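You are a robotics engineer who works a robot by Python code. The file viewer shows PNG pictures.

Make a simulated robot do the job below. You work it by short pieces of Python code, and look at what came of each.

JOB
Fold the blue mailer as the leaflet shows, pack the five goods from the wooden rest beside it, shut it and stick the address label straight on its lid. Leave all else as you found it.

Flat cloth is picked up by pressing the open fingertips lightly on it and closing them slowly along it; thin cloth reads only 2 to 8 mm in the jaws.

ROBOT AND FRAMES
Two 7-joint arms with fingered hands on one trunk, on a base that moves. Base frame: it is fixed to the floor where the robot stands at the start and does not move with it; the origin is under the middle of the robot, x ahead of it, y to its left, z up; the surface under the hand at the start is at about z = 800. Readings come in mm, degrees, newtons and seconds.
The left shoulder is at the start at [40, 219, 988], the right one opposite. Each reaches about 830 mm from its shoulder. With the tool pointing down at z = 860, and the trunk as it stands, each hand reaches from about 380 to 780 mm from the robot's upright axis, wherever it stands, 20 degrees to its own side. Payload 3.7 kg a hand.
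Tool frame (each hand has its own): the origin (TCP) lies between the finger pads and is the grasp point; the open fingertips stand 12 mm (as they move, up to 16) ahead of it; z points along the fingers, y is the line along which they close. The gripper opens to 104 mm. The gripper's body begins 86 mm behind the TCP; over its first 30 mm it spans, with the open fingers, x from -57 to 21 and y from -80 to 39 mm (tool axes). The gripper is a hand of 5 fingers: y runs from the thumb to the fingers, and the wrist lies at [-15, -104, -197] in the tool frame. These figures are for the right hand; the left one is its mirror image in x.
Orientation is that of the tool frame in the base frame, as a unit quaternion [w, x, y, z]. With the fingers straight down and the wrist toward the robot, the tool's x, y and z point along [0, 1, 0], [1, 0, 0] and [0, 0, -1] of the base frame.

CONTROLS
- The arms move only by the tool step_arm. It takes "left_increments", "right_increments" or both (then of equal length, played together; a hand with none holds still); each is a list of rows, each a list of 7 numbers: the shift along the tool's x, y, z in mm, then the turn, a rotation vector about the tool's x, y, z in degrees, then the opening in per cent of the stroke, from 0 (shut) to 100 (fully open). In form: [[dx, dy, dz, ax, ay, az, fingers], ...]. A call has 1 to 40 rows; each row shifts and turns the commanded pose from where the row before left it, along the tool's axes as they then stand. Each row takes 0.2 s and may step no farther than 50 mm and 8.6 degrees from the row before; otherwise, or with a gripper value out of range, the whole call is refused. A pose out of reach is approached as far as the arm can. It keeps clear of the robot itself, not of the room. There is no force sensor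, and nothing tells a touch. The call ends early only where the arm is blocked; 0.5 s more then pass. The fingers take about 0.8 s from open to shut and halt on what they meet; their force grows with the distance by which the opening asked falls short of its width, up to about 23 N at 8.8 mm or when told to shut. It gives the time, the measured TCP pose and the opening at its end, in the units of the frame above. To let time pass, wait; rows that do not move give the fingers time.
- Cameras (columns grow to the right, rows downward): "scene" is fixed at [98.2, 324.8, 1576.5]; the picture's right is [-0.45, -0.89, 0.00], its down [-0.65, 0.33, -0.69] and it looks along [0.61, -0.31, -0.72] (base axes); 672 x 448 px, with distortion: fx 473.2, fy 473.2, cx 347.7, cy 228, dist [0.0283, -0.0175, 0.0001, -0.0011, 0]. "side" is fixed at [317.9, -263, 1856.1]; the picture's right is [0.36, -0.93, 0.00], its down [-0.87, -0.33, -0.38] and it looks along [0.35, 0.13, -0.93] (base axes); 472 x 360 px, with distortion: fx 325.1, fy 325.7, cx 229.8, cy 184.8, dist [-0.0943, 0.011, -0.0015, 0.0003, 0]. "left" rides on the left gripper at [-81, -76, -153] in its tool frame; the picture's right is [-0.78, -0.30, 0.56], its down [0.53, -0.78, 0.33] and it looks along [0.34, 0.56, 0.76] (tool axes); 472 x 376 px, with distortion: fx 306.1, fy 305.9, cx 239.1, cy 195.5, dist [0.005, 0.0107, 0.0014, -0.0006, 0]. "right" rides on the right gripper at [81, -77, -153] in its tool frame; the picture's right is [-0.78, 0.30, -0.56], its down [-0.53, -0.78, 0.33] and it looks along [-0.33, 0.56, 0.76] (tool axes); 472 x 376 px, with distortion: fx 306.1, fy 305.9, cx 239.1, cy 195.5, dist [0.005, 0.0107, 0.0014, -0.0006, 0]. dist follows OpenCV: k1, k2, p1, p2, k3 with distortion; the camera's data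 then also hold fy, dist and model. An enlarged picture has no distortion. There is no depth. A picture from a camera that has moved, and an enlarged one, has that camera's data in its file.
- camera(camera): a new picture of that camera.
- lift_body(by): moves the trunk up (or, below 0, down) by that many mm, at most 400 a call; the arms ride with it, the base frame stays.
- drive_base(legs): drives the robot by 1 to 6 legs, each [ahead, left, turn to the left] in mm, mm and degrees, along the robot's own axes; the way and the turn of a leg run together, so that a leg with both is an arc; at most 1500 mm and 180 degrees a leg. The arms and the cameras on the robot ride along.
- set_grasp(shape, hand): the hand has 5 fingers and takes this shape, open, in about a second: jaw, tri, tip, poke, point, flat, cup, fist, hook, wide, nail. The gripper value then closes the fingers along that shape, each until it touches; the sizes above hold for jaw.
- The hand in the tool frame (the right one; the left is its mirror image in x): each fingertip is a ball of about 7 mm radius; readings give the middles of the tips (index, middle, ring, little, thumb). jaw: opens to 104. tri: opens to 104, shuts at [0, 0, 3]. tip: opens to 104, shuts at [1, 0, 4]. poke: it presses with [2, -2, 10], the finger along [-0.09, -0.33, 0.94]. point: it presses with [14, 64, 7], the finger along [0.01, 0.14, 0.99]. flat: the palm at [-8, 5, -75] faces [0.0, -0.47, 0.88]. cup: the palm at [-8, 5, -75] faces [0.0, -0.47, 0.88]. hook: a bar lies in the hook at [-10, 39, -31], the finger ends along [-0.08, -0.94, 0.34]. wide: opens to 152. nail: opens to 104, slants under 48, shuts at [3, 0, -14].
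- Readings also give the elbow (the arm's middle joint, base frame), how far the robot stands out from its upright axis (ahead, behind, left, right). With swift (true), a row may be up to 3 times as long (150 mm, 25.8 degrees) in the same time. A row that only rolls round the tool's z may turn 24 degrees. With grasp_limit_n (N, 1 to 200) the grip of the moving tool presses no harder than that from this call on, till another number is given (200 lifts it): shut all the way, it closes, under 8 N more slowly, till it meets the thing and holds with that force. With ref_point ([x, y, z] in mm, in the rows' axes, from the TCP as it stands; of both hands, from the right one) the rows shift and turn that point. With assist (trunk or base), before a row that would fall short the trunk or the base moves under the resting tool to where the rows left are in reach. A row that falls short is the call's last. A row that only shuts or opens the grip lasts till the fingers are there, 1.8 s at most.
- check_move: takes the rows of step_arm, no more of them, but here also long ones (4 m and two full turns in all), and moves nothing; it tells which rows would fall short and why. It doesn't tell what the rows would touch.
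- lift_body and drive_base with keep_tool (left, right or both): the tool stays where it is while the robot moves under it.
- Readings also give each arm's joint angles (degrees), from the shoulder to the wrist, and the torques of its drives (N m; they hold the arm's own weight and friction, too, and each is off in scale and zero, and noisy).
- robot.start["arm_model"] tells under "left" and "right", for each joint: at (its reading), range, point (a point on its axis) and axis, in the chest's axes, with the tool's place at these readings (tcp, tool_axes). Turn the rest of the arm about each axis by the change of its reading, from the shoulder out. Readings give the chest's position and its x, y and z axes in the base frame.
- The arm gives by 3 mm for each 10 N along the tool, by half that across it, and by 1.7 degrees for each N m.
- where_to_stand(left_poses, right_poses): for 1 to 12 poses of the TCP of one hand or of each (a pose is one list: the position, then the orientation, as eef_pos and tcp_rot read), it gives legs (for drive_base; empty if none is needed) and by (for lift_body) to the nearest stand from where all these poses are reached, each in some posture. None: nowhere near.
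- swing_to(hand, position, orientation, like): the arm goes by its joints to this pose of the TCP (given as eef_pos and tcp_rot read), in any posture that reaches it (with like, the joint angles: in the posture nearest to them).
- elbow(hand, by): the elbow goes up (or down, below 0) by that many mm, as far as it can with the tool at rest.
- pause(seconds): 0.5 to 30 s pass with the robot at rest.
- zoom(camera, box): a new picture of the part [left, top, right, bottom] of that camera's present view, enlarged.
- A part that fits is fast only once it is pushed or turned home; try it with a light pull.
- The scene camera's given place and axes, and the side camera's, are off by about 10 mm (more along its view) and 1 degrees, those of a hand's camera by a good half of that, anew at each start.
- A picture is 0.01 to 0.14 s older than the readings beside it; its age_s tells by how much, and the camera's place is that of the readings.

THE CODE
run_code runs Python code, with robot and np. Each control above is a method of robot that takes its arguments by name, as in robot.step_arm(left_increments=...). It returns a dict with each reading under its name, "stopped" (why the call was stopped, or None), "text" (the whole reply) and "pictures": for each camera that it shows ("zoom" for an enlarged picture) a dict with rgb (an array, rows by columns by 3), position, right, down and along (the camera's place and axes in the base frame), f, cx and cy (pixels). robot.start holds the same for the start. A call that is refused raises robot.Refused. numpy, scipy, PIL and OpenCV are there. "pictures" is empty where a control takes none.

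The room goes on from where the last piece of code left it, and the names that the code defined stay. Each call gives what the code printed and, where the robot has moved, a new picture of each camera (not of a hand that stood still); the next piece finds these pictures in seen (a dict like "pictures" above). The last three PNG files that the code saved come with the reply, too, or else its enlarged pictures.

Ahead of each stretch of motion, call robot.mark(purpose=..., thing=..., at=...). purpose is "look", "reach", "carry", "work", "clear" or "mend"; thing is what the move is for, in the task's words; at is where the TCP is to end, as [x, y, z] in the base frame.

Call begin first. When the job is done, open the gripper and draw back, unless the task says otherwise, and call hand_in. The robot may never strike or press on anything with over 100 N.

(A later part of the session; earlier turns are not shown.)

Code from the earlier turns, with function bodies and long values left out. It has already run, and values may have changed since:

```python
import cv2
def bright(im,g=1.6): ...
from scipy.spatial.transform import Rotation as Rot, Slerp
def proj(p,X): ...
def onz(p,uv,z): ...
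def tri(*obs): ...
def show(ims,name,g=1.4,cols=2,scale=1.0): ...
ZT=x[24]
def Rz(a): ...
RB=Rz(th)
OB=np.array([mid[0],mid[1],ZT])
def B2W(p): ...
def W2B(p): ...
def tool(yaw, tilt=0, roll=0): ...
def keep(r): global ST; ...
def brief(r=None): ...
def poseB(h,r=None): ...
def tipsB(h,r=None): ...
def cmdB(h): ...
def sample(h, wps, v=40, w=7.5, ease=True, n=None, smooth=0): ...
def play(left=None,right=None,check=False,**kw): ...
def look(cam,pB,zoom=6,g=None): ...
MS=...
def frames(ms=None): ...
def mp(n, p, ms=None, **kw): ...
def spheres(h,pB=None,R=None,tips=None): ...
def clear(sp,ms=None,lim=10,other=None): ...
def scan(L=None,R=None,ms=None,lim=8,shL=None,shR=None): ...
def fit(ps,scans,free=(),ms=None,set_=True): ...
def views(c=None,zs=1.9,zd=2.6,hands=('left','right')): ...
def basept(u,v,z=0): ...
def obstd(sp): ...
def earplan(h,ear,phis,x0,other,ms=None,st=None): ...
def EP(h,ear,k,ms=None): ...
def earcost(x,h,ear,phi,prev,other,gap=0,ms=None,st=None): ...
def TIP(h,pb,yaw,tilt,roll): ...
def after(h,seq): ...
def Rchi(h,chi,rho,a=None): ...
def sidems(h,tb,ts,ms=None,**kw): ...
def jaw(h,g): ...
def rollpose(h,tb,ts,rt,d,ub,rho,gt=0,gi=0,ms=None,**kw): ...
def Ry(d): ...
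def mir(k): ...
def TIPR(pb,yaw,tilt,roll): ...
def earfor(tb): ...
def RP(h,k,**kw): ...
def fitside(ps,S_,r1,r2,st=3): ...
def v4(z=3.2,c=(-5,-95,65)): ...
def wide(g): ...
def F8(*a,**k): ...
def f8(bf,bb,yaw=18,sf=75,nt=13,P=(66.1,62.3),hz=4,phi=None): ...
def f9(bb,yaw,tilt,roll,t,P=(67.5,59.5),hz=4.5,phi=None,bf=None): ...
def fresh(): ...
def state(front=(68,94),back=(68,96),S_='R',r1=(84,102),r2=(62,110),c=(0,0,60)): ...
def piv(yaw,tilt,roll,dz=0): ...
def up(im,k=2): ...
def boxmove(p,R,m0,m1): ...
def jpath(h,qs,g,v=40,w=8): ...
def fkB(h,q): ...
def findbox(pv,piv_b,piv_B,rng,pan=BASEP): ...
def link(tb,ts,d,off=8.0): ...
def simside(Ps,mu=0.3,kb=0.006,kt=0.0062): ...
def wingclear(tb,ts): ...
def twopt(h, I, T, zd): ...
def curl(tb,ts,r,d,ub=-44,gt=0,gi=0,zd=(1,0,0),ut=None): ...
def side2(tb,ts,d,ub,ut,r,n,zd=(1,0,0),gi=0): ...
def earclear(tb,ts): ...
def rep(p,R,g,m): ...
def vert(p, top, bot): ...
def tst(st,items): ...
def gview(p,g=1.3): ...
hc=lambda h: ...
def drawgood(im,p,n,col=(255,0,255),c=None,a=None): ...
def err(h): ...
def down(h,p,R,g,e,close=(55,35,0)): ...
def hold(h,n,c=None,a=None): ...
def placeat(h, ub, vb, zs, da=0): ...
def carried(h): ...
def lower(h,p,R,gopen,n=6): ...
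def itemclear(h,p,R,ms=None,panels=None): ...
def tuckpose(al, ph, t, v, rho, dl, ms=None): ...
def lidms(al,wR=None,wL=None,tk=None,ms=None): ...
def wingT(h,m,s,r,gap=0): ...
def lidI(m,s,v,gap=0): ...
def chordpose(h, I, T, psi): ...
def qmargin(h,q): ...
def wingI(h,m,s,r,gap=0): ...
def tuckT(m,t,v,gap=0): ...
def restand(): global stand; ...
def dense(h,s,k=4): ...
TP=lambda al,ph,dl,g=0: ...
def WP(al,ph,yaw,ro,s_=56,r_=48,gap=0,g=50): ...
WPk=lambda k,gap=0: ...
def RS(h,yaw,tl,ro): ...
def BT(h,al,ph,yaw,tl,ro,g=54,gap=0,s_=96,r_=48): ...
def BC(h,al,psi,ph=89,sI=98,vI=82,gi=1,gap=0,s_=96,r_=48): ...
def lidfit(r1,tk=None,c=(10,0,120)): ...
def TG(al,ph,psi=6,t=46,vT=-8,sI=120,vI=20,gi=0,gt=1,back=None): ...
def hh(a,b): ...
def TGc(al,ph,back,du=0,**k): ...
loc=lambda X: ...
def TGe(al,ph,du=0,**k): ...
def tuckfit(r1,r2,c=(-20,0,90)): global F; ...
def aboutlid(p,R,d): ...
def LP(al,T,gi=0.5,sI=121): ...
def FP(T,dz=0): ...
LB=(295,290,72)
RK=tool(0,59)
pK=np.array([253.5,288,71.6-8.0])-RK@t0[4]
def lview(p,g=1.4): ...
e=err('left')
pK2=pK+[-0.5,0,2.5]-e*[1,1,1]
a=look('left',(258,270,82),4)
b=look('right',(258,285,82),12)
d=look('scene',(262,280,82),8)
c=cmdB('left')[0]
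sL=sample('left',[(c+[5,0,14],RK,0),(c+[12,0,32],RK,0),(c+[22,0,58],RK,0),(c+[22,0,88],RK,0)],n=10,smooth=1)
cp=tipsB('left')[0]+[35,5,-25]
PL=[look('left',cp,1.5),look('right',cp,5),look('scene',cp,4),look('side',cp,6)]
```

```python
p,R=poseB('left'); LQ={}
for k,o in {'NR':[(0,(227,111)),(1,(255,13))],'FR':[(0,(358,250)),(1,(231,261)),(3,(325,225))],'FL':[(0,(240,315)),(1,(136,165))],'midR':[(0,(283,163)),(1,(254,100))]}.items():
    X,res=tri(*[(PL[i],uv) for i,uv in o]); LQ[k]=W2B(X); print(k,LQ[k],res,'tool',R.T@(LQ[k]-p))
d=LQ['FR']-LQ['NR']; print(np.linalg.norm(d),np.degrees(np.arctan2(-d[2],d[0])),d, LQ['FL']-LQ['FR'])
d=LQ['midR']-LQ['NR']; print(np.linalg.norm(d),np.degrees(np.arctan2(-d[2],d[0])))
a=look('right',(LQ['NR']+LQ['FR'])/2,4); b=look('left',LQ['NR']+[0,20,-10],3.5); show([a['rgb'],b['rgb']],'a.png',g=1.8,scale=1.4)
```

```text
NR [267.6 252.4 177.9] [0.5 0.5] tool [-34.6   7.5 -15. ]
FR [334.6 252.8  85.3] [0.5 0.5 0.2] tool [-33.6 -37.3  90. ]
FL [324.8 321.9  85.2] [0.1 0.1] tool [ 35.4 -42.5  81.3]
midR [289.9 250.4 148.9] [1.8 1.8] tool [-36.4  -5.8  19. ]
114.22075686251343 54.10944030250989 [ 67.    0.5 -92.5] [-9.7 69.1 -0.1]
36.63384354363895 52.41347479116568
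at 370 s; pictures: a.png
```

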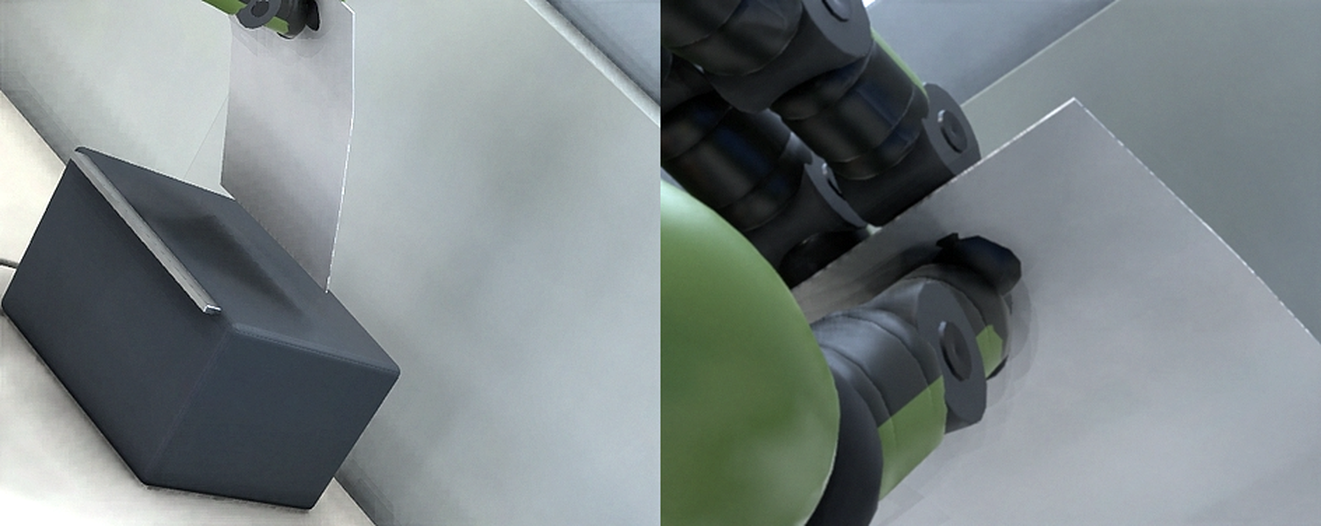

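```python
RH=tool(MS['a'],72); far_t=np.array([3.3,-39,89.5])
pH=basept(56,-20,78+16)-RH@far_t; print(pH)
c=cmdB('left')[0]
sL=sample('left',[(c+[-25,-6,22],RK,0),((120,190,200),tool(0,62),0),((-40,-10,185),RH,0),(pH+[0,4,8],RH,0),(pH,RH,0)],v=30,smooth=2)
RPr=tool(90+MS['a'],1.3)
sR=sample('right',[((-70,-215,145),tool(68,8)@Ry(4),44),(basept(44,-175,135),RPr,38)],n=10,smooth=1)
scan(sL,sR,MS,lim=25,shL='jaw',shR='jaw'); print(len(sL)); play(left=sL,right=sR,check=True)
print([round((p+R@far_t)[2]) for p,R,g in sL])
print(hh(spheres('right',basept(42,-20,91),RPr,jaw('right',38)),spheres('left',basept(-30,-23,112),RH,jaw('left',0))),hh(spheres('right',basept(42,-20,91),RPr,jaw('right',38)),spheres('left',pH-[0,0,16],RH,jaw('left',0))))
```

```text
[-80.6 -70.3 158.7]
19 rows {}
19
every row is in reach
left fingertips at the last pose, as now bent (base frame): [[493.0, -126.0, 968.0], [490.0, -108.0, 968.0], [482.0, -94.0, 969.0], [468.0, -80.0, 971.0], [486.0, -121.0, 961.0]]
right fingertips at the last pose, as now bent (base frame): [[566.0, -225.0, 934.0], [583.0, -222.0, 934.0], [599.0, -218.0, 938.0], [614.0, -214.0, 950.0], [585.0, -290.0, 933.0]]
[95, 104, 110, 114, 117, 120, 122, 123, 123, 122, 122, 121, 121, 121, 120, 117, 111, 103, 94]
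(44, 'i1', 'r2') (25, 'palm', 'm2')
at 370 s; pictures: scene, side
```

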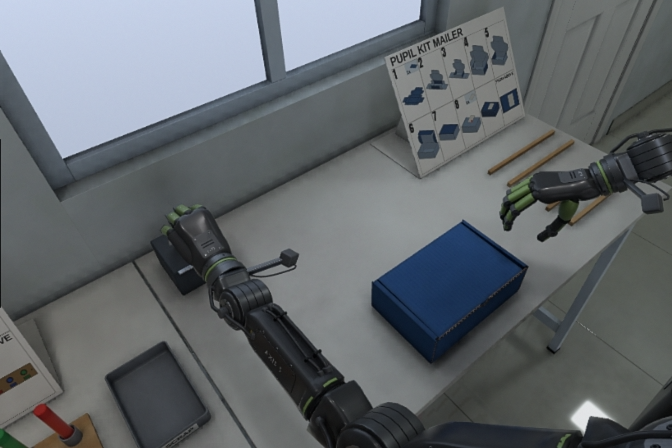

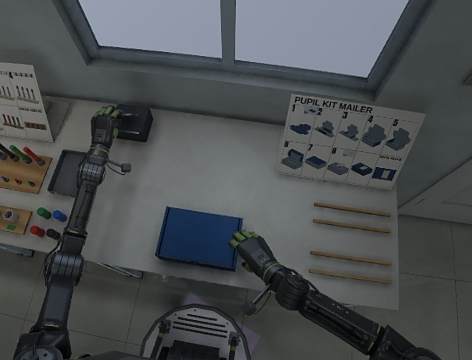

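```python
pH=pH+[0,0,8]
sL=sample('left',[(c+[-25,-6,22],RK,0),((120,190,204),tool(0,62),0),((-40,-10,190),RH,0),(pH+[0,4,6],RH,0),(pH,RH,0)],v=30,smooth=2)
play(left=sL,right=sR); brief(); print(ST['left_fingertips'])
cp=basept(25,-20,125)
PL=[look('left',cp,1.4),look('right',cp,1.5),look('scene',cp,4),look('side',cp,6)]
show([p['rgb'] for p in PL],'a.png',g=1.3)
```

```text
left at [-80.8 -71.  166.8] err [-0.2 -0.7  0.1] ang [-0.  -0.1 -0.2] gap 4.5
right at [ -19.3 -221.2  135.7] err [-0.5  0.6  0.7] ang [ 0.1 -0.  -0.1] gap 39.8
left B [-80.8 -71.  166.8] gap 4.5 jaw q [10.0, 11.0, -67.0, 112.0, -90.0, -68.0, 81.0] tq [5.64, -3.04, 0.45, 5.41, -0.67, -0.15, 0.19]
right B [ -19.3 -221.2  135.7] gap 39.8 jaw q [96.0, 48.0, -108.0, 88.0, 130.0, -56.0, -67.0] tq [16.16, -1.72, 6.43, 0.77, 0.56, 0.01, 0.06]
t 375.9 base [63.0, -181.6, 11.4] chest [68.1, -184.6, 1182.4]
[[-6.3, 9.2, 2.4], [10.9, 8.1, 2.6], [27.9, 5.0, -0.9], [42.8, 6.7, -13.2], [-1.4, 0.5, -0.2]]
at 376 s; pictures: scene, right, left, side, a.png
```

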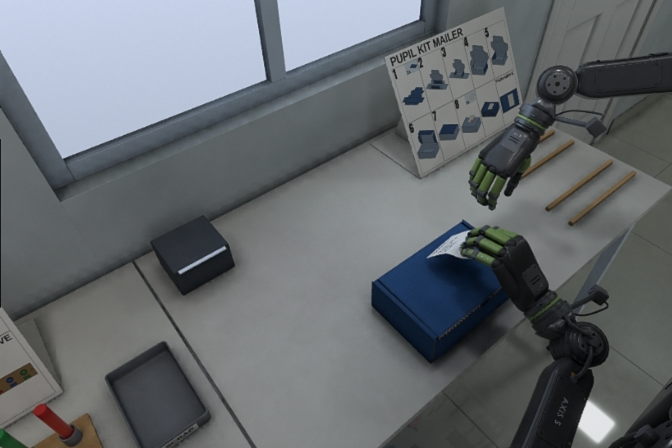

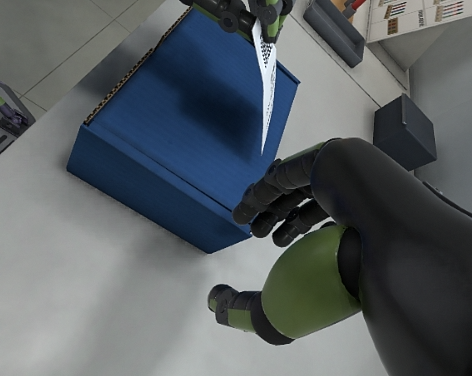

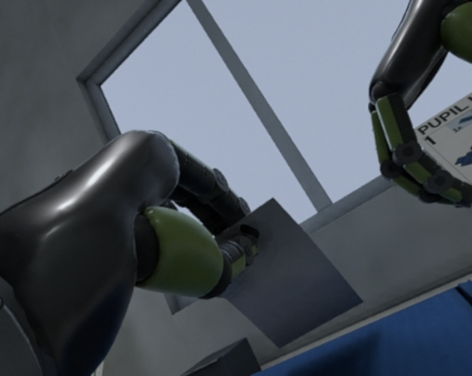

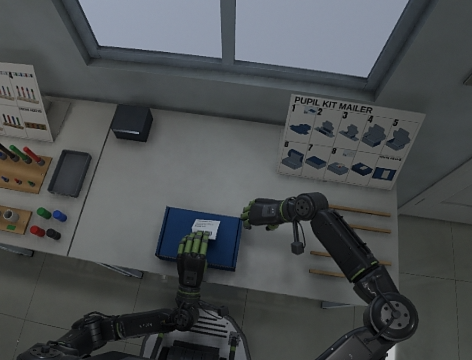

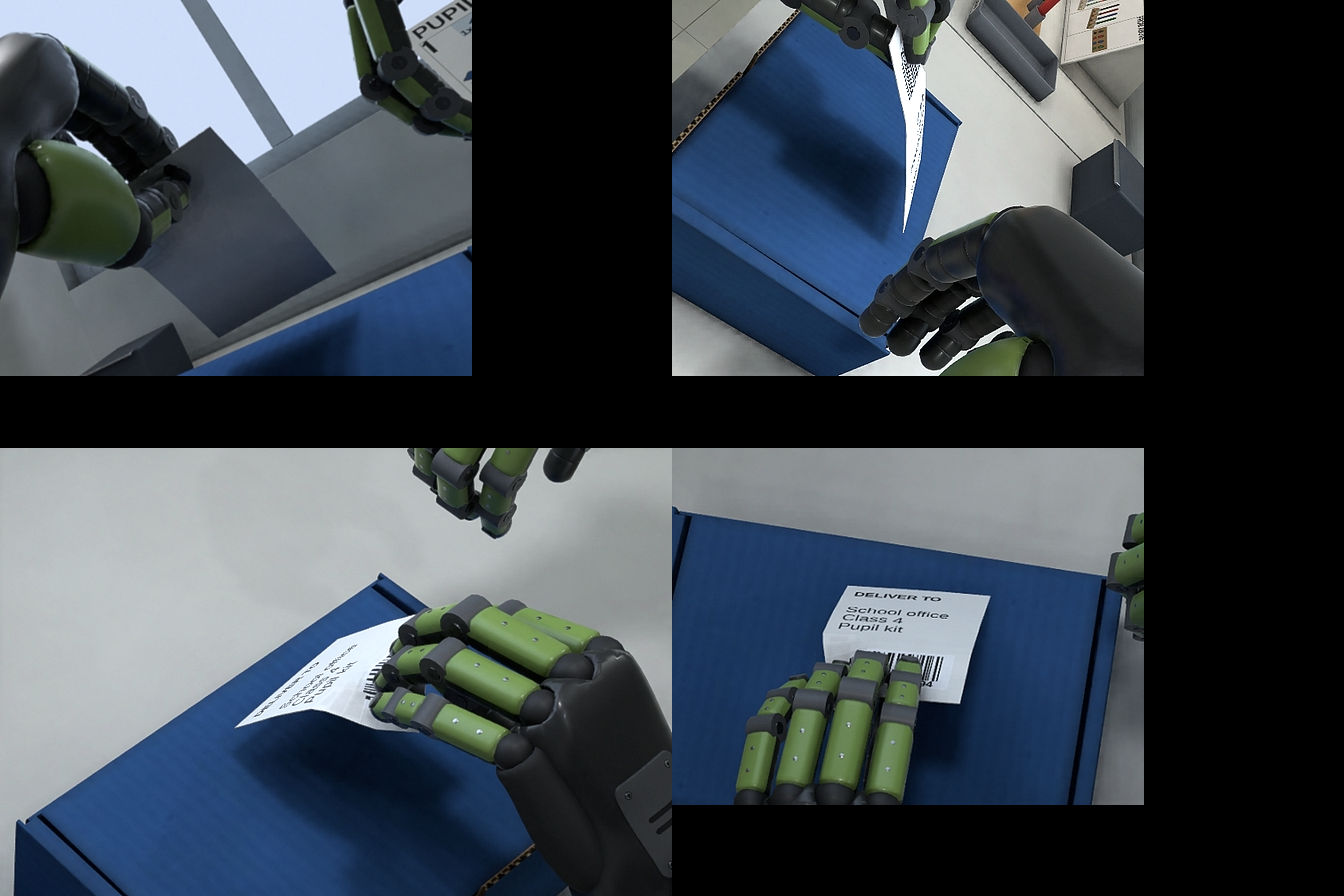

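```python
pv=views(c=basept(0,0,70),zs=2.6,zd=3.4,hands=('right',)); fit(pv,{},free=('u','v','a','lid')); F=frames()
p,R=poseB('left'); LQ={}
for k,o in {'NR':[(0,(210,127)),(3,(288,256))],'FR':[(0,(335,272)),(1,(231,233)),(2,(339,190)),(3,(318,148))],'FL':[(0,(220,337)),(2,(235,280)),(3,(176,138))],'FR2':[(2,(339,190)),(3,(318,148))],'FL2':[(2,(235,280)),(3,(176,138))]}.items():
    X,res=tri(*[(PL[i],uv) for i,uv in o]); LQ[k]=W2B(X); print(k,loc(LQ[k]),res,'tool',R.T@(LQ[k]-p))
print(loc(LQ['FL'])-loc(LQ['FR']),loc(LQ['FL2'])-loc(LQ['FR2']),loc(LQ['FR'])-loc(LQ['NR']), loc(p))
print('lid top',loc(mp('lid',(178,0,-1.5))),loc(mp('lid',(290,0,-1.5))))
a=look('scene',cp,8); b=look('side',cp,11); show([a['rgb'],b['rgb']],'a.png',g=1.0,scale=1.3)
```

```text
{'u': -64.2, 'v': -47.1, 'a': -0.0, 'lid': 91.8}
NR [-22.3 -57.8 178. ] [0.5 0.5] tool [-33.9   8.9  -8.9]
FR [ 53.  -56.8  96.7] [1.2 1.6 1.4 1.2] tool [-32.9 -45.3  87.8]
FL [49.1 18.  91.2] [0.9 0.6 1.3] tool [ 41.9 -51.7  85.8]
FR2 [ 53.1 -56.3  99.2] [0.2 0.2] tool [-32.4 -43.   87.1]
FL2 [48.1 18.9 93.6] [0.1 0.1] tool [ 42.8 -49.7  84.1]
[-3.9 74.8 -5.5] [-5.  75.2 -5.5] [ 75.3   1.  -81.3] [-16.6 -23.9 166.8]
lid top [57.7  0.  76.9] [-54.2   0.   73.5]
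at 376 s; pictures: a.png
```

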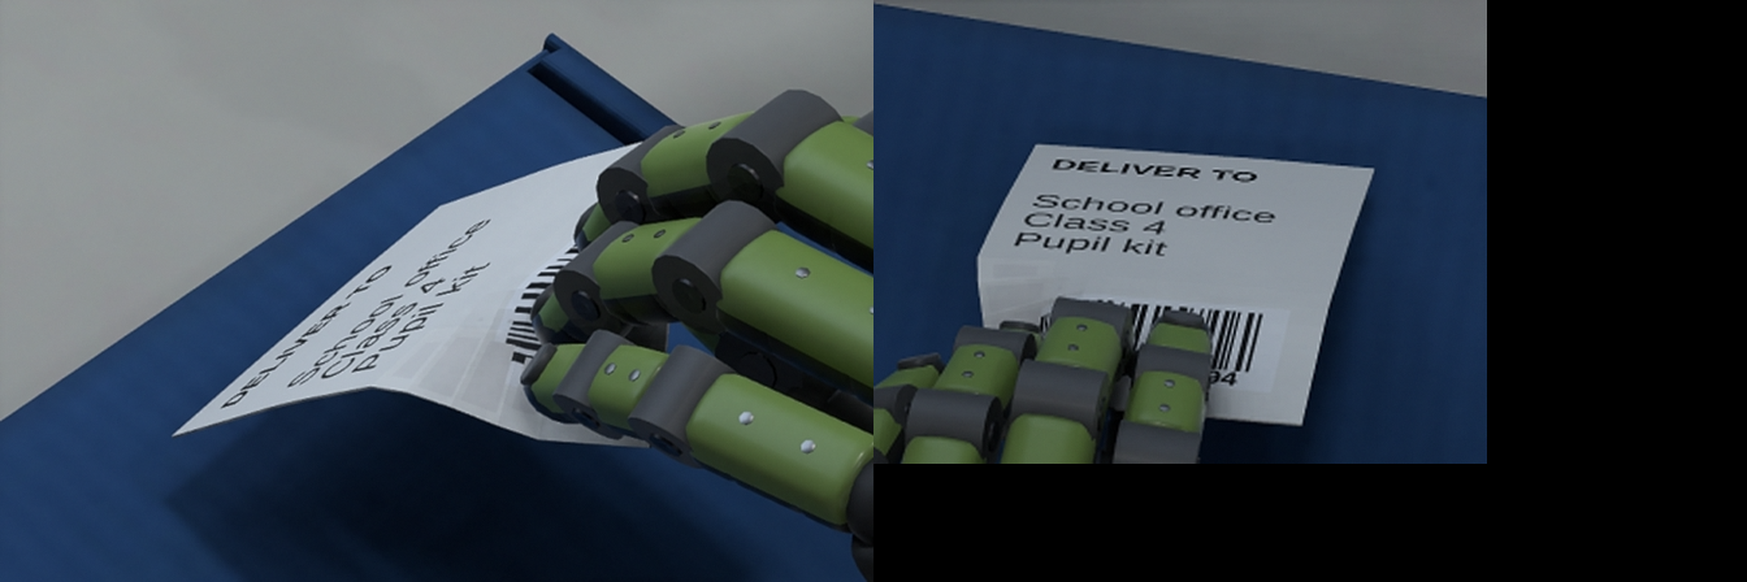

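```python
fc=(LQ['FR']+LQ['FL']+LQ['FR2']+LQ['FL2'])/4; e_=(LQ['FL']-LQ['FR']+LQ['FL2']-LQ['FR2'])/2; e_/=np.linalg.norm(e_)
vb=F['base'][0][:,1]; rv=np.cross(e_,vb); Q=Rot.from_rotvec(rv/np.linalg.norm(rv)*np.arcsin(np.linalg.norm(rv))).as_matrix(); print(np.degrees(rv))
p,R=poseB('left'); c,Rc,_=cmdB('left')
tgt=basept(56,-20,77+5); pN=tgt+Q@(p-fc); print(loc(pN))
sL=sample('left',[(pN+(c-p),Q@Rc,0)],n=5)
play(left=sL); print(ST['left_fingertips'])
cp=basept(35,-20,105)
PL=[look('left',cp,1.4),look('right',cp,1.8),look('scene',cp,6),look('side',cp,8)]
def drawtarget(im,p,col=(255,0,255)):
    Qs=np.array([basept(u,v,77-(56-u)*0.03) for u,v in[(56.2,17.8),(56.2,-57.8),(-56.2,-57.8),(-56.2,17.8),(56.2,17.8)]]); Qs=np.vstack([np.linspace(x,y,6) for x,y in zip(Qs,Qs[1:])]); W=OB+Qs@RB.T
    ok=((W-p['position'])@p['along'])>0.55*np.linalg.norm(W-p['position'],axis=1); uv=proj(p,W); im=np.ascontiguousarray(im)
    for i in range(len(uv)-1):
        if ok[i] and ok[i+1]: cv2.line(im,tuple((uv[i]*16).astype(int).tolist()),tuple((uv[i+1]*16).astype(int).tolist()),col,1,cv2.LINE_AA,4)
    return im
show([drawtarget(bright(p['rgb'],1.2),p) for p in PL],'a.png',g=1)
```

```text
[ 4.2 -0.  -3.4]
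[-11.7 -26.1 153.2]
left at [-74.1 -73.4 153. ] err [ 1.6 -0.9 -0.2] ang [-0.   0.2 -0.1] gap 3.5
[[-6.5, 7.4, 2.2], [11.9, 8.7, 3.7], [27.9, 5.0, -0.9], [42.8, 6.7, -13.2], [-1.4, 0.5, -0.2]]
at 377 s; pictures: scene, left, side, a.png
```

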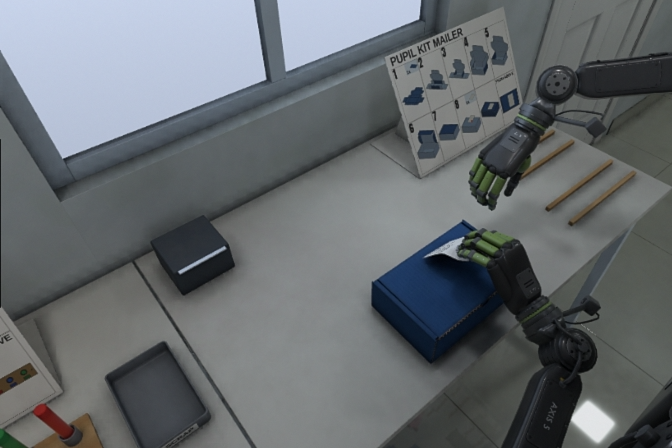

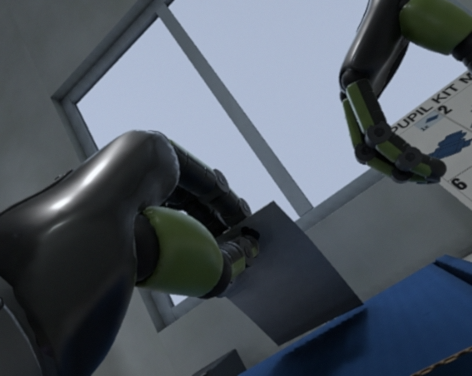

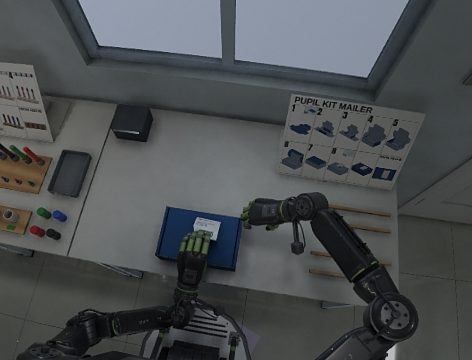

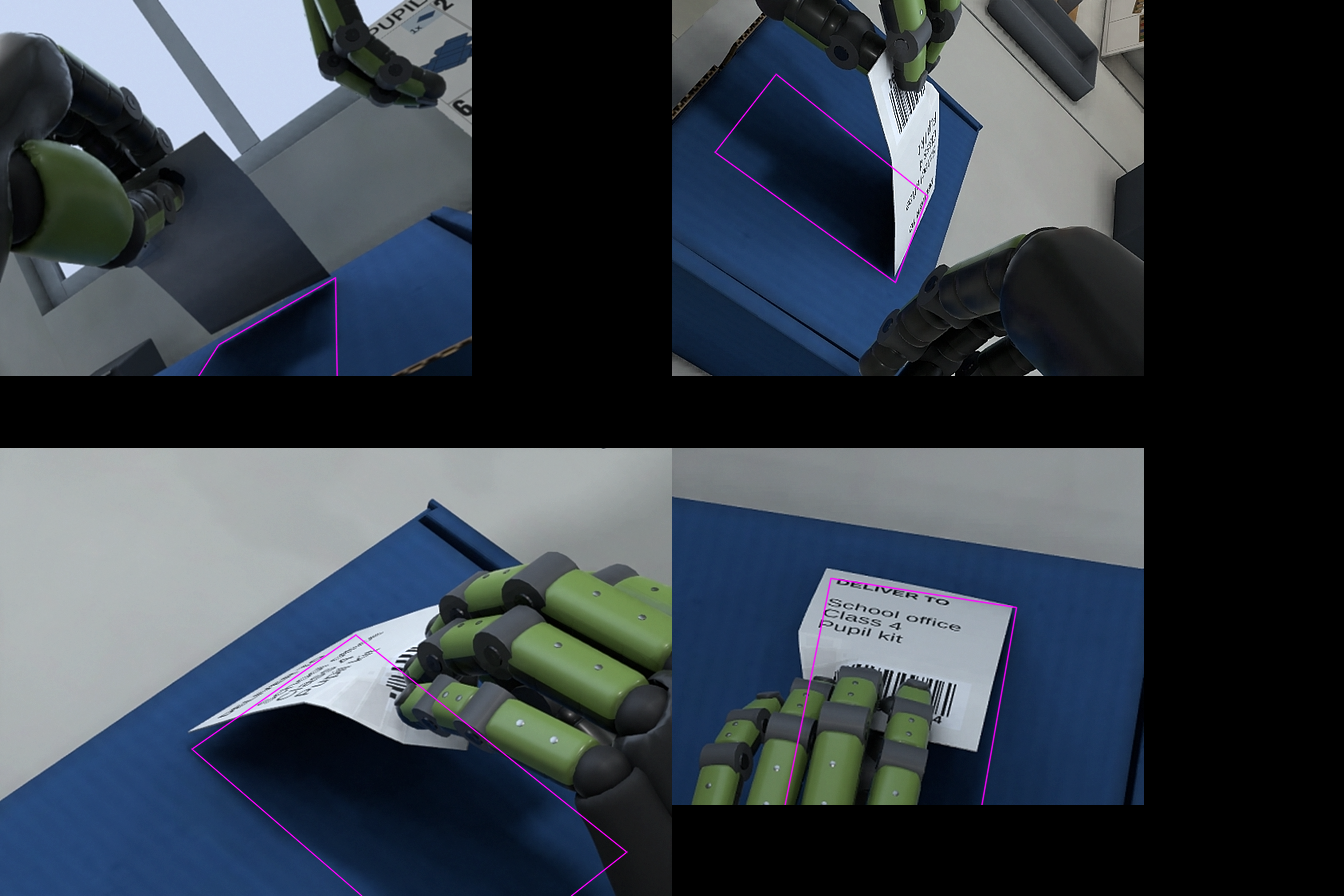

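```python
p,R=poseB('left'); LQ={}
for k,o in {'NR':[(0,(204,131)),(3,(305,303))],'FR':[(0,(330,277)),(1,(222,275)),(3,(340,158))],'FL':[(0,(211,333)),(2,(189,283)),(3,(154,121))],'FL2':[(2,(189,283)),(3,(154,121))]}.items():
    X,res=tri(*[(PL[i],uv) for i,uv in o]); LQ[k]=W2B(X); print(k,loc(LQ[k]),res,'tool',R.T@(LQ[k]-p))
print(loc(LQ['FL'])-loc(LQ['FR']),loc(LQ['FR'])-loc(LQ['NR']), loc(p))
for z,g in((108,0),(108,18),(112,18),(104,0)):
    print(z,g,clear(spheres('left',basept(-37,-24,z),R,jaw('left',g)),MS,12))
a=look('left',basept(56,-40,80),4); b=look('right',basept(56,-40,80),4); show([a['rgb'],b['rgb']],'a.png',g=1.8,scale=1.4)
```

```text
NR [-21.4 -59.1 161.1] [0.1 0.1] tool [-32.8   6.9 -12.4]
FR [ 54.6 -55.9  78.7] [0.2 1.3 1.3] tool [-31.2 -47.9  85.4]
FL [57.7 18.8 84.2] [0.5 0.7 0.5] tool [ 43.8 -48.2  84.3]
FL2 [57.2 19.  85.7] [0.1 0.1] tool [ 44.1 -46.9  83.4]
[ 3.1 74.7  5.5] [ 76.    3.2 -82.4] [ -9.9 -26.3 153. ]
108 0 {'front:t1': 8.3, 'front:t2': 5.3, 'lid:t2': 9.6, 'lid:t3': 11.6, 'tuck:t2': 10.5}
108 18 {'front:t1': 6.3, 'front:t2': -3.3, 'front:t3': 11.0, 'lid:t2': -0.2, 'lid:t3': 1.8, 'tuck:t2': 1.5, 'tuck:t3': 8.4}
112 18 {'front:t1': 8.0, 'front:t2': 0.5, 'lid:t2': 3.8, 'lid:t3': 5.8, 'tuck:t2': 5.5, 'tuck:t3': 11.4}
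104 0 {'front:t1': 5.8, 'front:t2': 1.3, 'lid:t2': 5.6, 'lid:t3': 7.6, 'tuck:t2': 6.5}
at 377 s; pictures: a.png
```

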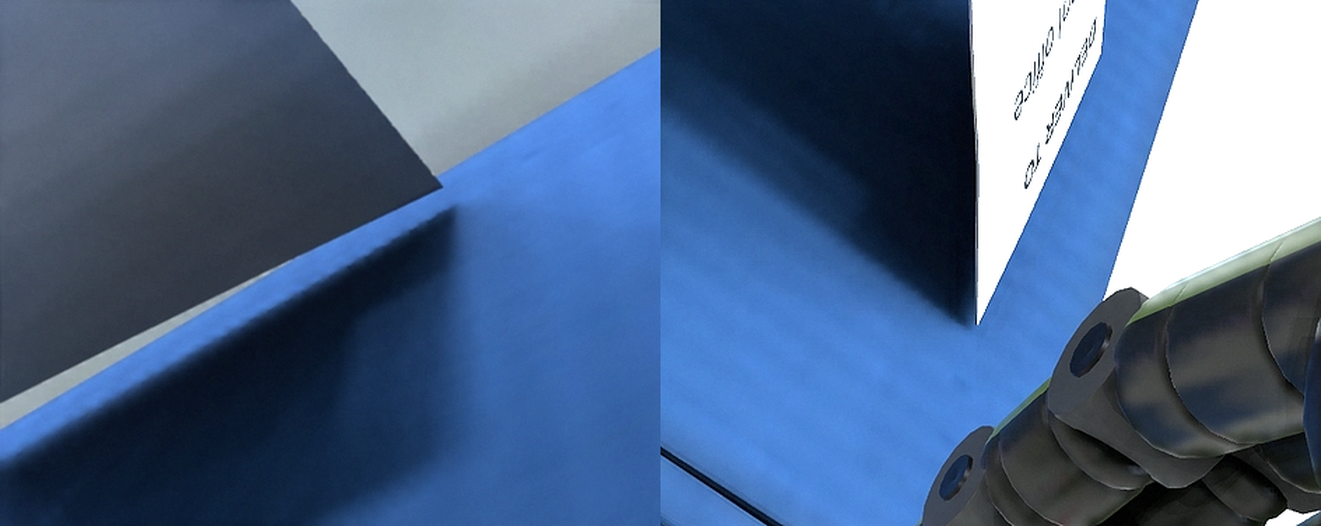

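```python
Rb=F['base'][0]; Q=Rot.from_rotvec(Rb@(np.radians(-2.5)*np.array([0.68,0,-0.73])+np.radians(-1.4)*np.array([0.73,0,0.68]))).as_matrix()
print((Q@(LQ['FL']-LQ['FR']))@Rb,(Q@(LQ['FR']-LQ['NR']))@Rb)
c,Rc,_=cmdB('left'); o=c-p; Rn=Q@Rc; vp=-24.6
K=[(basept(u,vp,z)+o,Rn,0) for u,z in[(-10.5,150),(-14,145),(-22,136.5),(-29,125),(-33,115),(-34.5,109)]]
sL=sample('left',K[:1],n=2)
with after('left',sL): sL+=sample('left',K[1:],n=9)
play(left=sL); print(ST['left_fingertips'],loc(poseB('left')[0]))
cp=basept(15,-20,85)
PL=[look('left',cp,1.5),look('right',cp,1.8),look('scene',cp,6),look('side',cp,8)]
show([drawtarget(bright(p['rgb'],1.2),p) for p in PL],'a.png',g=1)
```

```text
[ 2.  74.9  1.9] [ 76.    0.4 -82.5]
left at [-100.1  -70.1  109.1] err [ 0.2  0.7 -0. ] ang [ 0.4 -0.2 -0.1] gap 3.1
[[-6.5, 4.4, 1.4], [11.0, 8.3, 3.5], [26.5, 4.1, -0.6], [42.8, 6.7, -13.2], [1.4, 0.0, -0.2]] [-35.9 -23.  109.1]
at 380 s; pictures: scene, left, side, a.png
```

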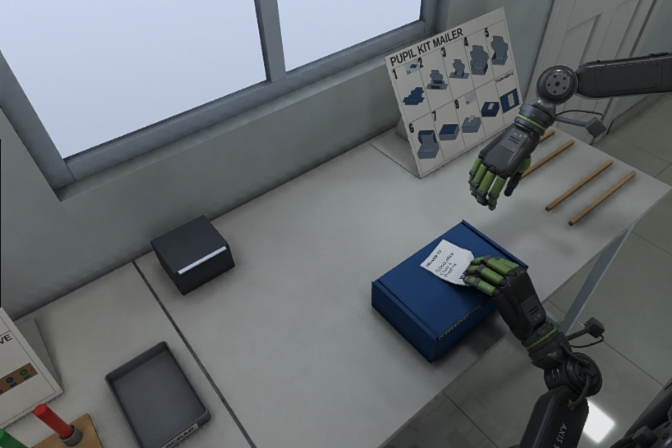

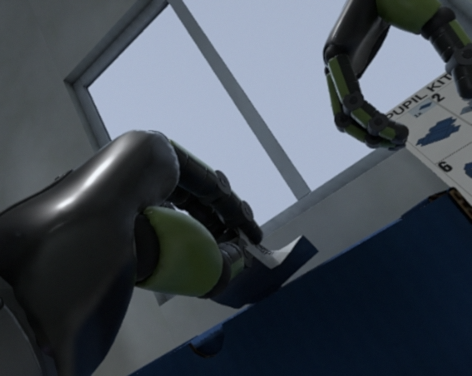

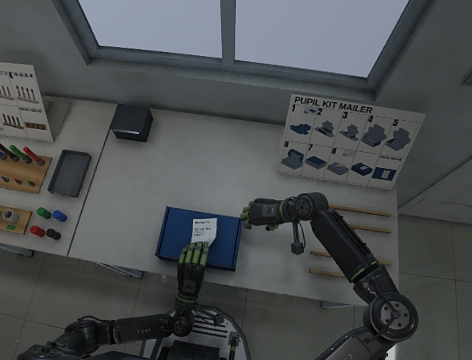

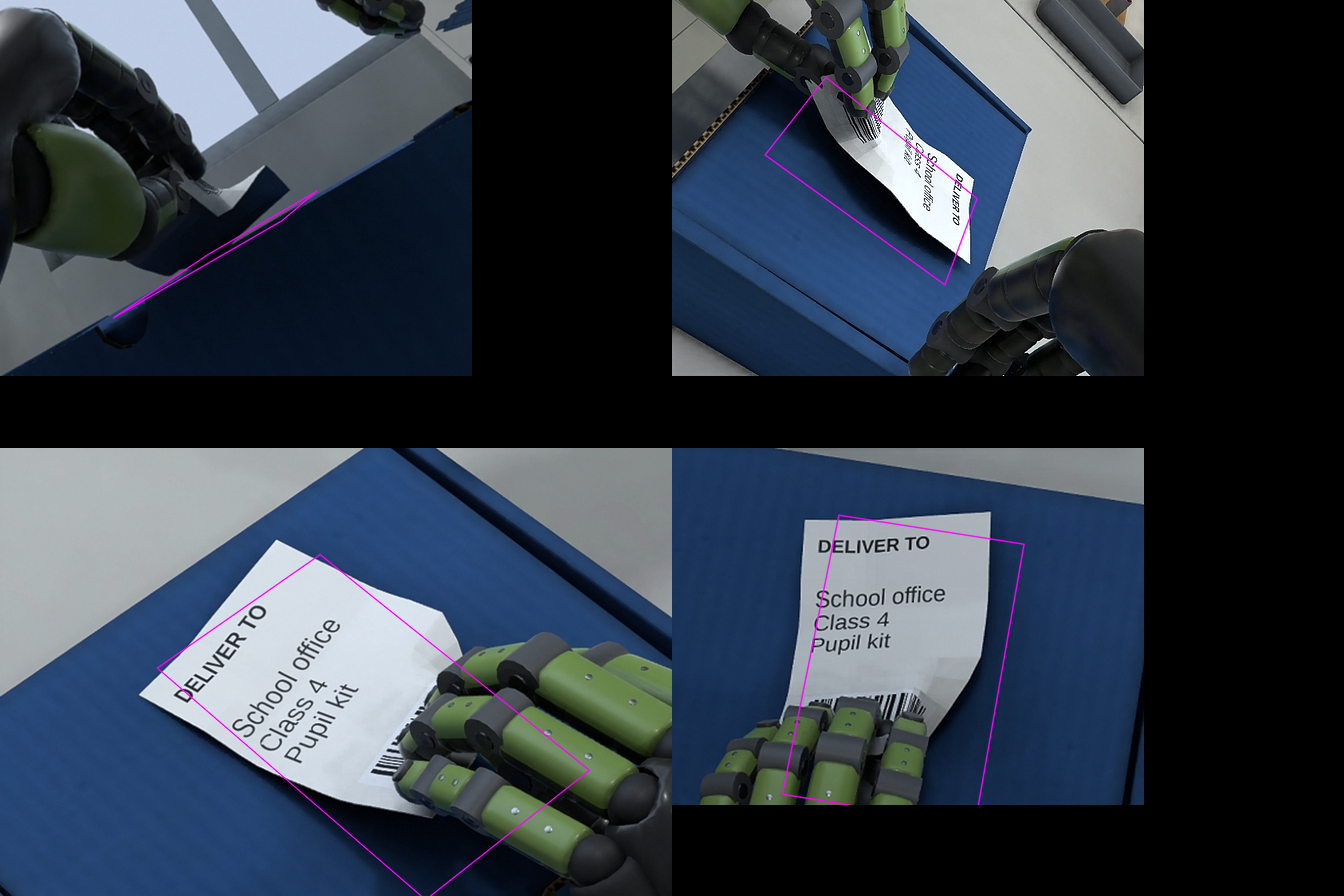

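```python
p,R=poseB('left'); LQ={}
for k,o in {'FR':[(0,(289,189)),(1,(298,263)),(2,(277,92)),(3,(318,64))],'FL':[(1,(302,179)),(2,(139,246)),(3,(133,72))],'FRb':[(2,(277,92)),(3,(318,64))],'FLb':[(2,(139,246)),(3,(133,72))],'kinkR':[(2,(441,164)),(3,(308,210))]}.items():
    X,res=tri(*[(PL[i],uv) for i,uv in o]); LQ[k]=W2B(X); print(k,loc(LQ[k]),res,'tool',R.T@(LQ[k]-p))
a=look('left',basept(-15,-30,100),3.2); b=look('right',basept(-25,-30,105),4); c_=look('scene',basept(-5,-20,95),9); d=look('side',basept(-10,-25,95),12)
show([x['rgb'] for x in(a,b,c_,d)],'a.png',g=1.7)
a2=look('left',basept(-15,-30,100),3.2); print(np.abs(a2['rgb'].astype(int)-a['rgb']).mean())
```

```text
FR [ 63.4 -43.3  86.6] [1.3 1.8 1.  0.9] tool [-16.9   9.7 101.9]
FL [51.  30.5 77.8] [1.3 0.7 0.7] tool [56.  -5.7 90.7]
FRb [ 63.7 -43.2  88.1] [0.2 0.2] tool [-16.7  11.2 101.8]
FLb [51.6 30.5 78. ] [0. 0.] tool [56.  -5.3 91.2]
kinkR [  2.8 -50.6 100.8] [0.4 0.4] tool [-26.2   5.   40.1]
1.700354609929078
at 380 s; pictures: a.png
```

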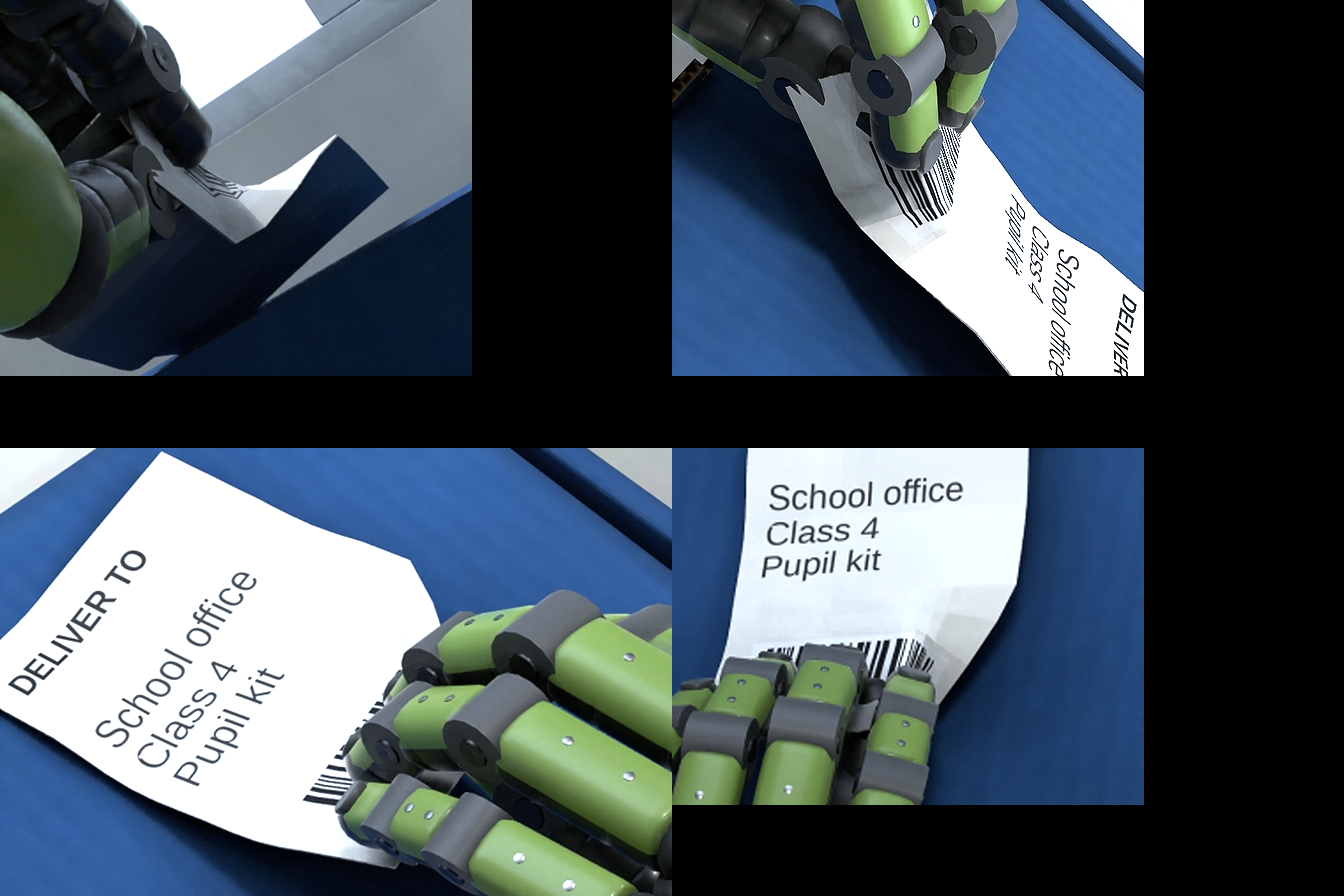

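```python
fc=(LQ['FR']+LQ['FL']+LQ['FRb']+LQ['FLb'])/4; e_=(LQ['FL']-LQ['FR']+LQ['FLb']-LQ['FRb'])/2; e_/=np.linalg.norm(e_)
rv=np.cross(e_,vb); Q=Rot.from_rotvec(rv/np.linalg.norm(rv)*np.arcsin(np.linalg.norm(rv))).as_matrix(); print(np.degrees(rv))
p,R=poseB('left'); c,Rc,_=cmdB('left')
pN=basept(56,-20,81)+Q@(p-fc); print(loc(pN),clear(spheres('left',pN,Q@R),MS,12))
Rm=Slerp([0,1],Rot.from_matrix([Rc,Q@Rc]))(0.55).as_matrix()
sL=sample('left',[((pN+p)/2+(c-p)+[0,0,4],Rm,0),(pN+(c-p),Q@Rc,0)],n=7)
robot.mark(purpose='mend',thing='address label',at=B2W(pN).tolist())
play(left=sL); print(ST['left_fingertips'],loc(poseB('left')[0]))
cp=basept(15,-20,85)
PL=[look('left',cp,1.5),look('right',cp,1.8),look('scene',cp,6),look('side',cp,8)]
show([drawtarget(bright(p['rgb'],1.2),p) for p in PL],'a.png',g=1)
```

```text
[ 7.2 -0.  -9.3]
[-39.  -24.4 106.2] {'front:t1': 9.5, 'front:t2': 7.4}
left at [-104.7  -71.7  104.9] err [-1.2  0.5 -1.3] ang [-0.1  0.1 -0. ] gap 1.8
[[-6.5, 4.4, 1.4], [12.6, 6.3, 3.1], [26.5, 4.1, -0.6], [42.8, 6.7, -13.2], [-0.3, -0.2, 0.0]] [-40.5 -24.6 104.9]
at 382 s; pictures: scene, left, side, a.png
```

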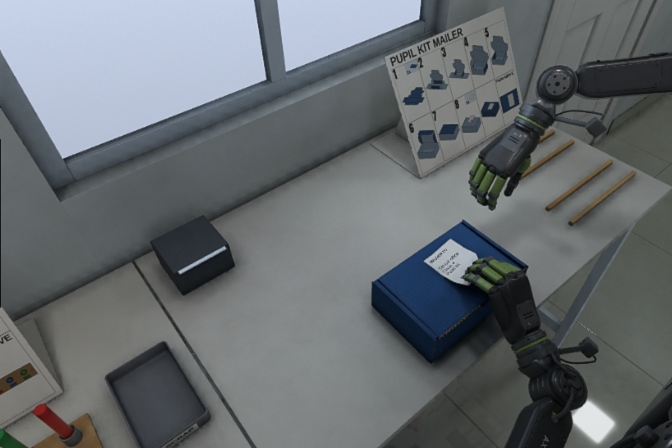

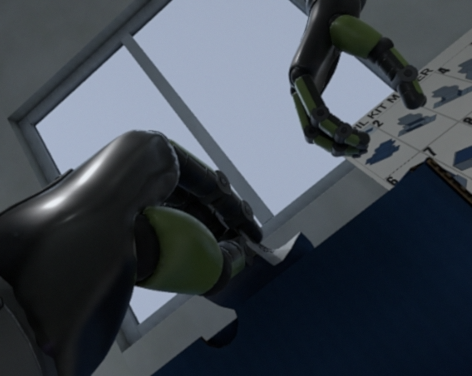

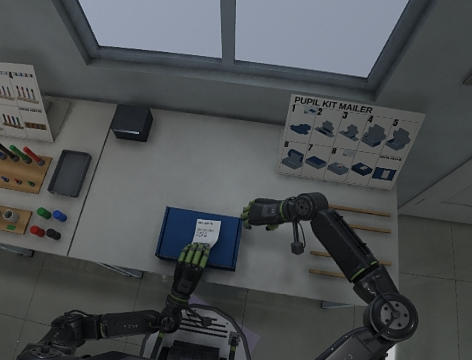

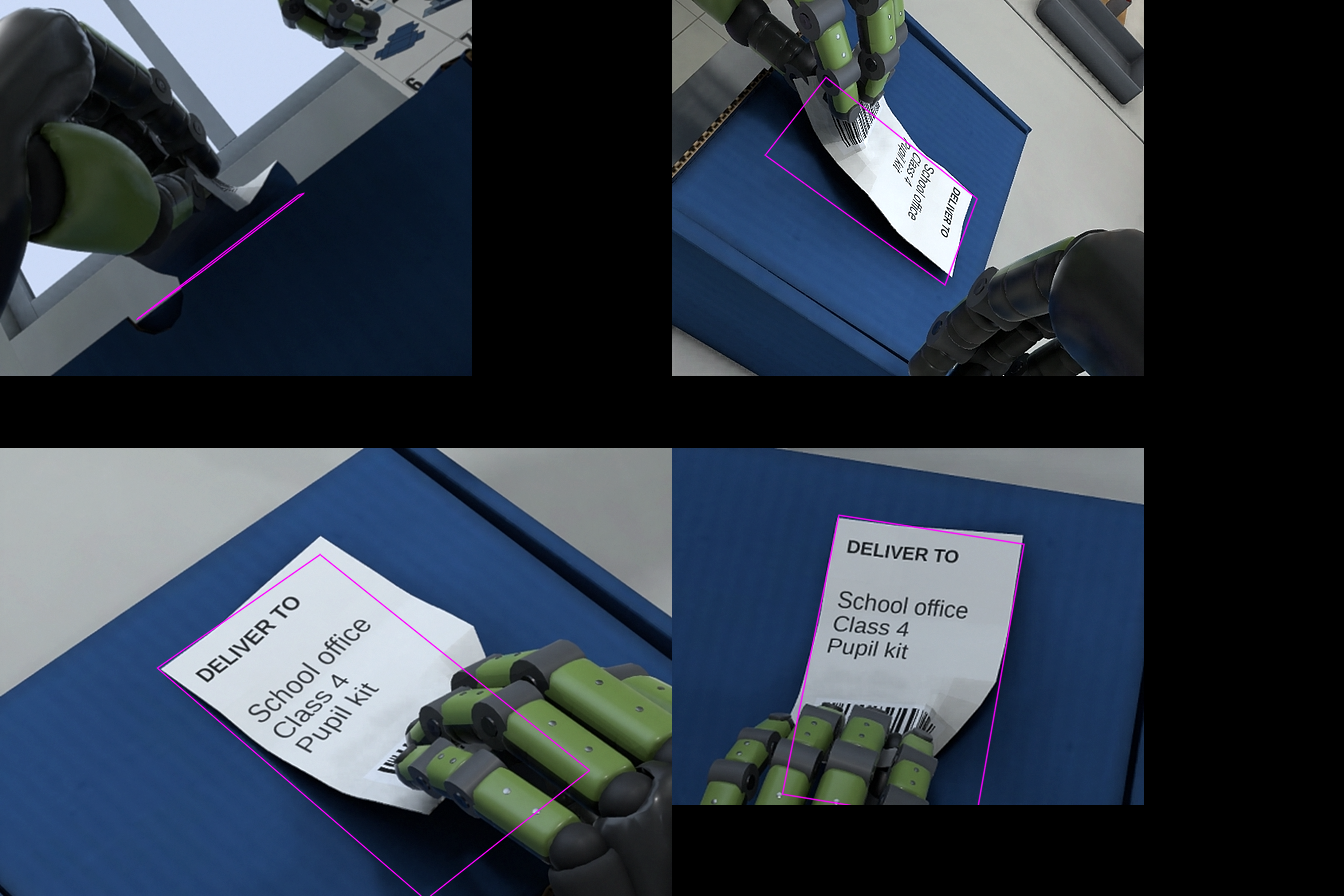

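```python
p,R=poseB('left'); LQ={}
for k,o in {'FR':[(1,(279,275)),(2,(321,89)),(3,(351,87))],'FL':[(1,(299,196)),(2,(161,220)),(3,(166,70))],'FRb':[(2,(321,89)),(3,(351,87))],'FLb':[(2,(161,220)),(3,(166,70))],'kinkR':[(2,(474,179)),(3,(324,233))]}.items():
    X,res=tri(*[(PL[i],uv) for i,uv in o]); LQ[k]=W2B(X); print(k,loc(LQ[k]),res)
d=(LQ['FL']-LQ['FR']+LQ['FLb']-LQ['FRb'])@Rb/2; print(d,np.degrees(np.arctan2(-d[0],d[1])))
pPr=basept(40,-20,90); print((jaw('right',40)@RPr.T+pPr-F['base'][1])@Rb, hh(spheres('right',pPr,RPr,jaw('right',40)),spheres('left')))
# the lid's back edge as a check on the box heading
print(loc(W2B(onz(PL[3],[(106,0)],78+ZT))[0]),loc(W2B(onz(PL[3],[(471,56)],78+ZT))[0]))
```

```text
FR [ 56.  -57.2  85.5] [1.9 0.6 1.4]
FL [54.1 17.4 76.8] [1.8 1.1 0.8]
FRb [ 57.2 -57.6  85. ] [0.3 0.3]
FLb [54.6 17.6 78. ] [0.1 0.1]
kinkR [ -4.6 -58.   95.3] [0.4 0.4]
[-2.3 74.9 -7.8] 1.7249881592502303
[[ 33.7   7.7  86.6]
 [ 50.8   7.8  86.6]
 [ 67.4   8.8  90.1]
 [ 82.5   8.4 105.2]
 [ 40.1 -48.2  86.7]] (50, 'i1', 'r2')
[79.6 47.4 78. ] [  79.9 -102.5   78. ]
at 382 s; pictures: none, as the robot has not moved
```

```python
fc=(LQ['FR']+LQ['FL']+LQ['FRb']+LQ['FLb'])/4; Q=Rz(np.radians(-1.5)); c,Rc,_=cmdB('left')
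sL=sample('left',[(fc+Q@(c-fc)+[0.7,0,0],Q@Rc,0)],n=3)
eR=err('right'); tR=jaw('right',40); Rt=tool(90+MS['a'],-5)
def byidx(R,z,u=34): return basept(u,8,z)-R@tR[0]-eR*[1,1,0.5]
sR=sample('right',[(basept(42,-95,128),Rt,40),(byidx(Rt,108)+[0,-6,0],Rt,40),(byidx(Rt,93),Rt,40)],v=24,smooth=1)
sR+=[(byidx(Rt,87.5),Rt,40),(byidx(Rt,83.5),Rt,40),(byidx(tool(90+MS['a'],-2),82),tool(90+MS['a'],-2),40),(byidx(RPr,81),RPr,40),(byidx(RPr,80.5),RPr,40),(byidx(RPr,80.5),RPr,40)]
scan(sL,sR,MS,lim=10,shR='jaw')
robot.mark(purpose='work',thing='address label',at=B2W(sR[-1][0]).tolist())
play(left=sL,right=sR); print(loc(tipsB('right')))
PL=[look('left',cp,1.5),look('right',cp,1.8),look('scene',cp,6),look('side',cp,8)]
show([drawtarget(bright(p['rgb'],1.2),p) for p in PL],'a.png',g=1)
```

```text
14 rows {'L front:t1': (9.3, 2), 'L front:t2': (7.3, 1), 'R lid:i3': (-3.6, 12), 'R lid:m3': (-4.1, 12), 'R back:r3': (4.8, 12), 'R lid:r3': (-1.1, 12), 'R lid:t3': (-5.2, 12), 'R lid:i2': (7.7, 12), 'R lid:m2': (5.3, 12), 'R lid:r2': (8.7, 12)}
left at [-104.   -68.5  106.7] err [-1.2  1.3  0.5] ang [-0.1  0.2 -0.2] gap 0.0
right at [-22.4 -66.8  90.4] err [1.  0.5 6.9] ang [-0.6 -0.2 -0.2] gap 41.1
[[ 35.7   8.6  87.1]
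 [ 53.1   7.6  86.9]
 [ 70.1   8.2  89.3]
 [ 84.7  11.4 103.3]
 [ 40.6 -47.5  86.3]]
at 385 s; pictures: scene, right, left, side, a.png
```

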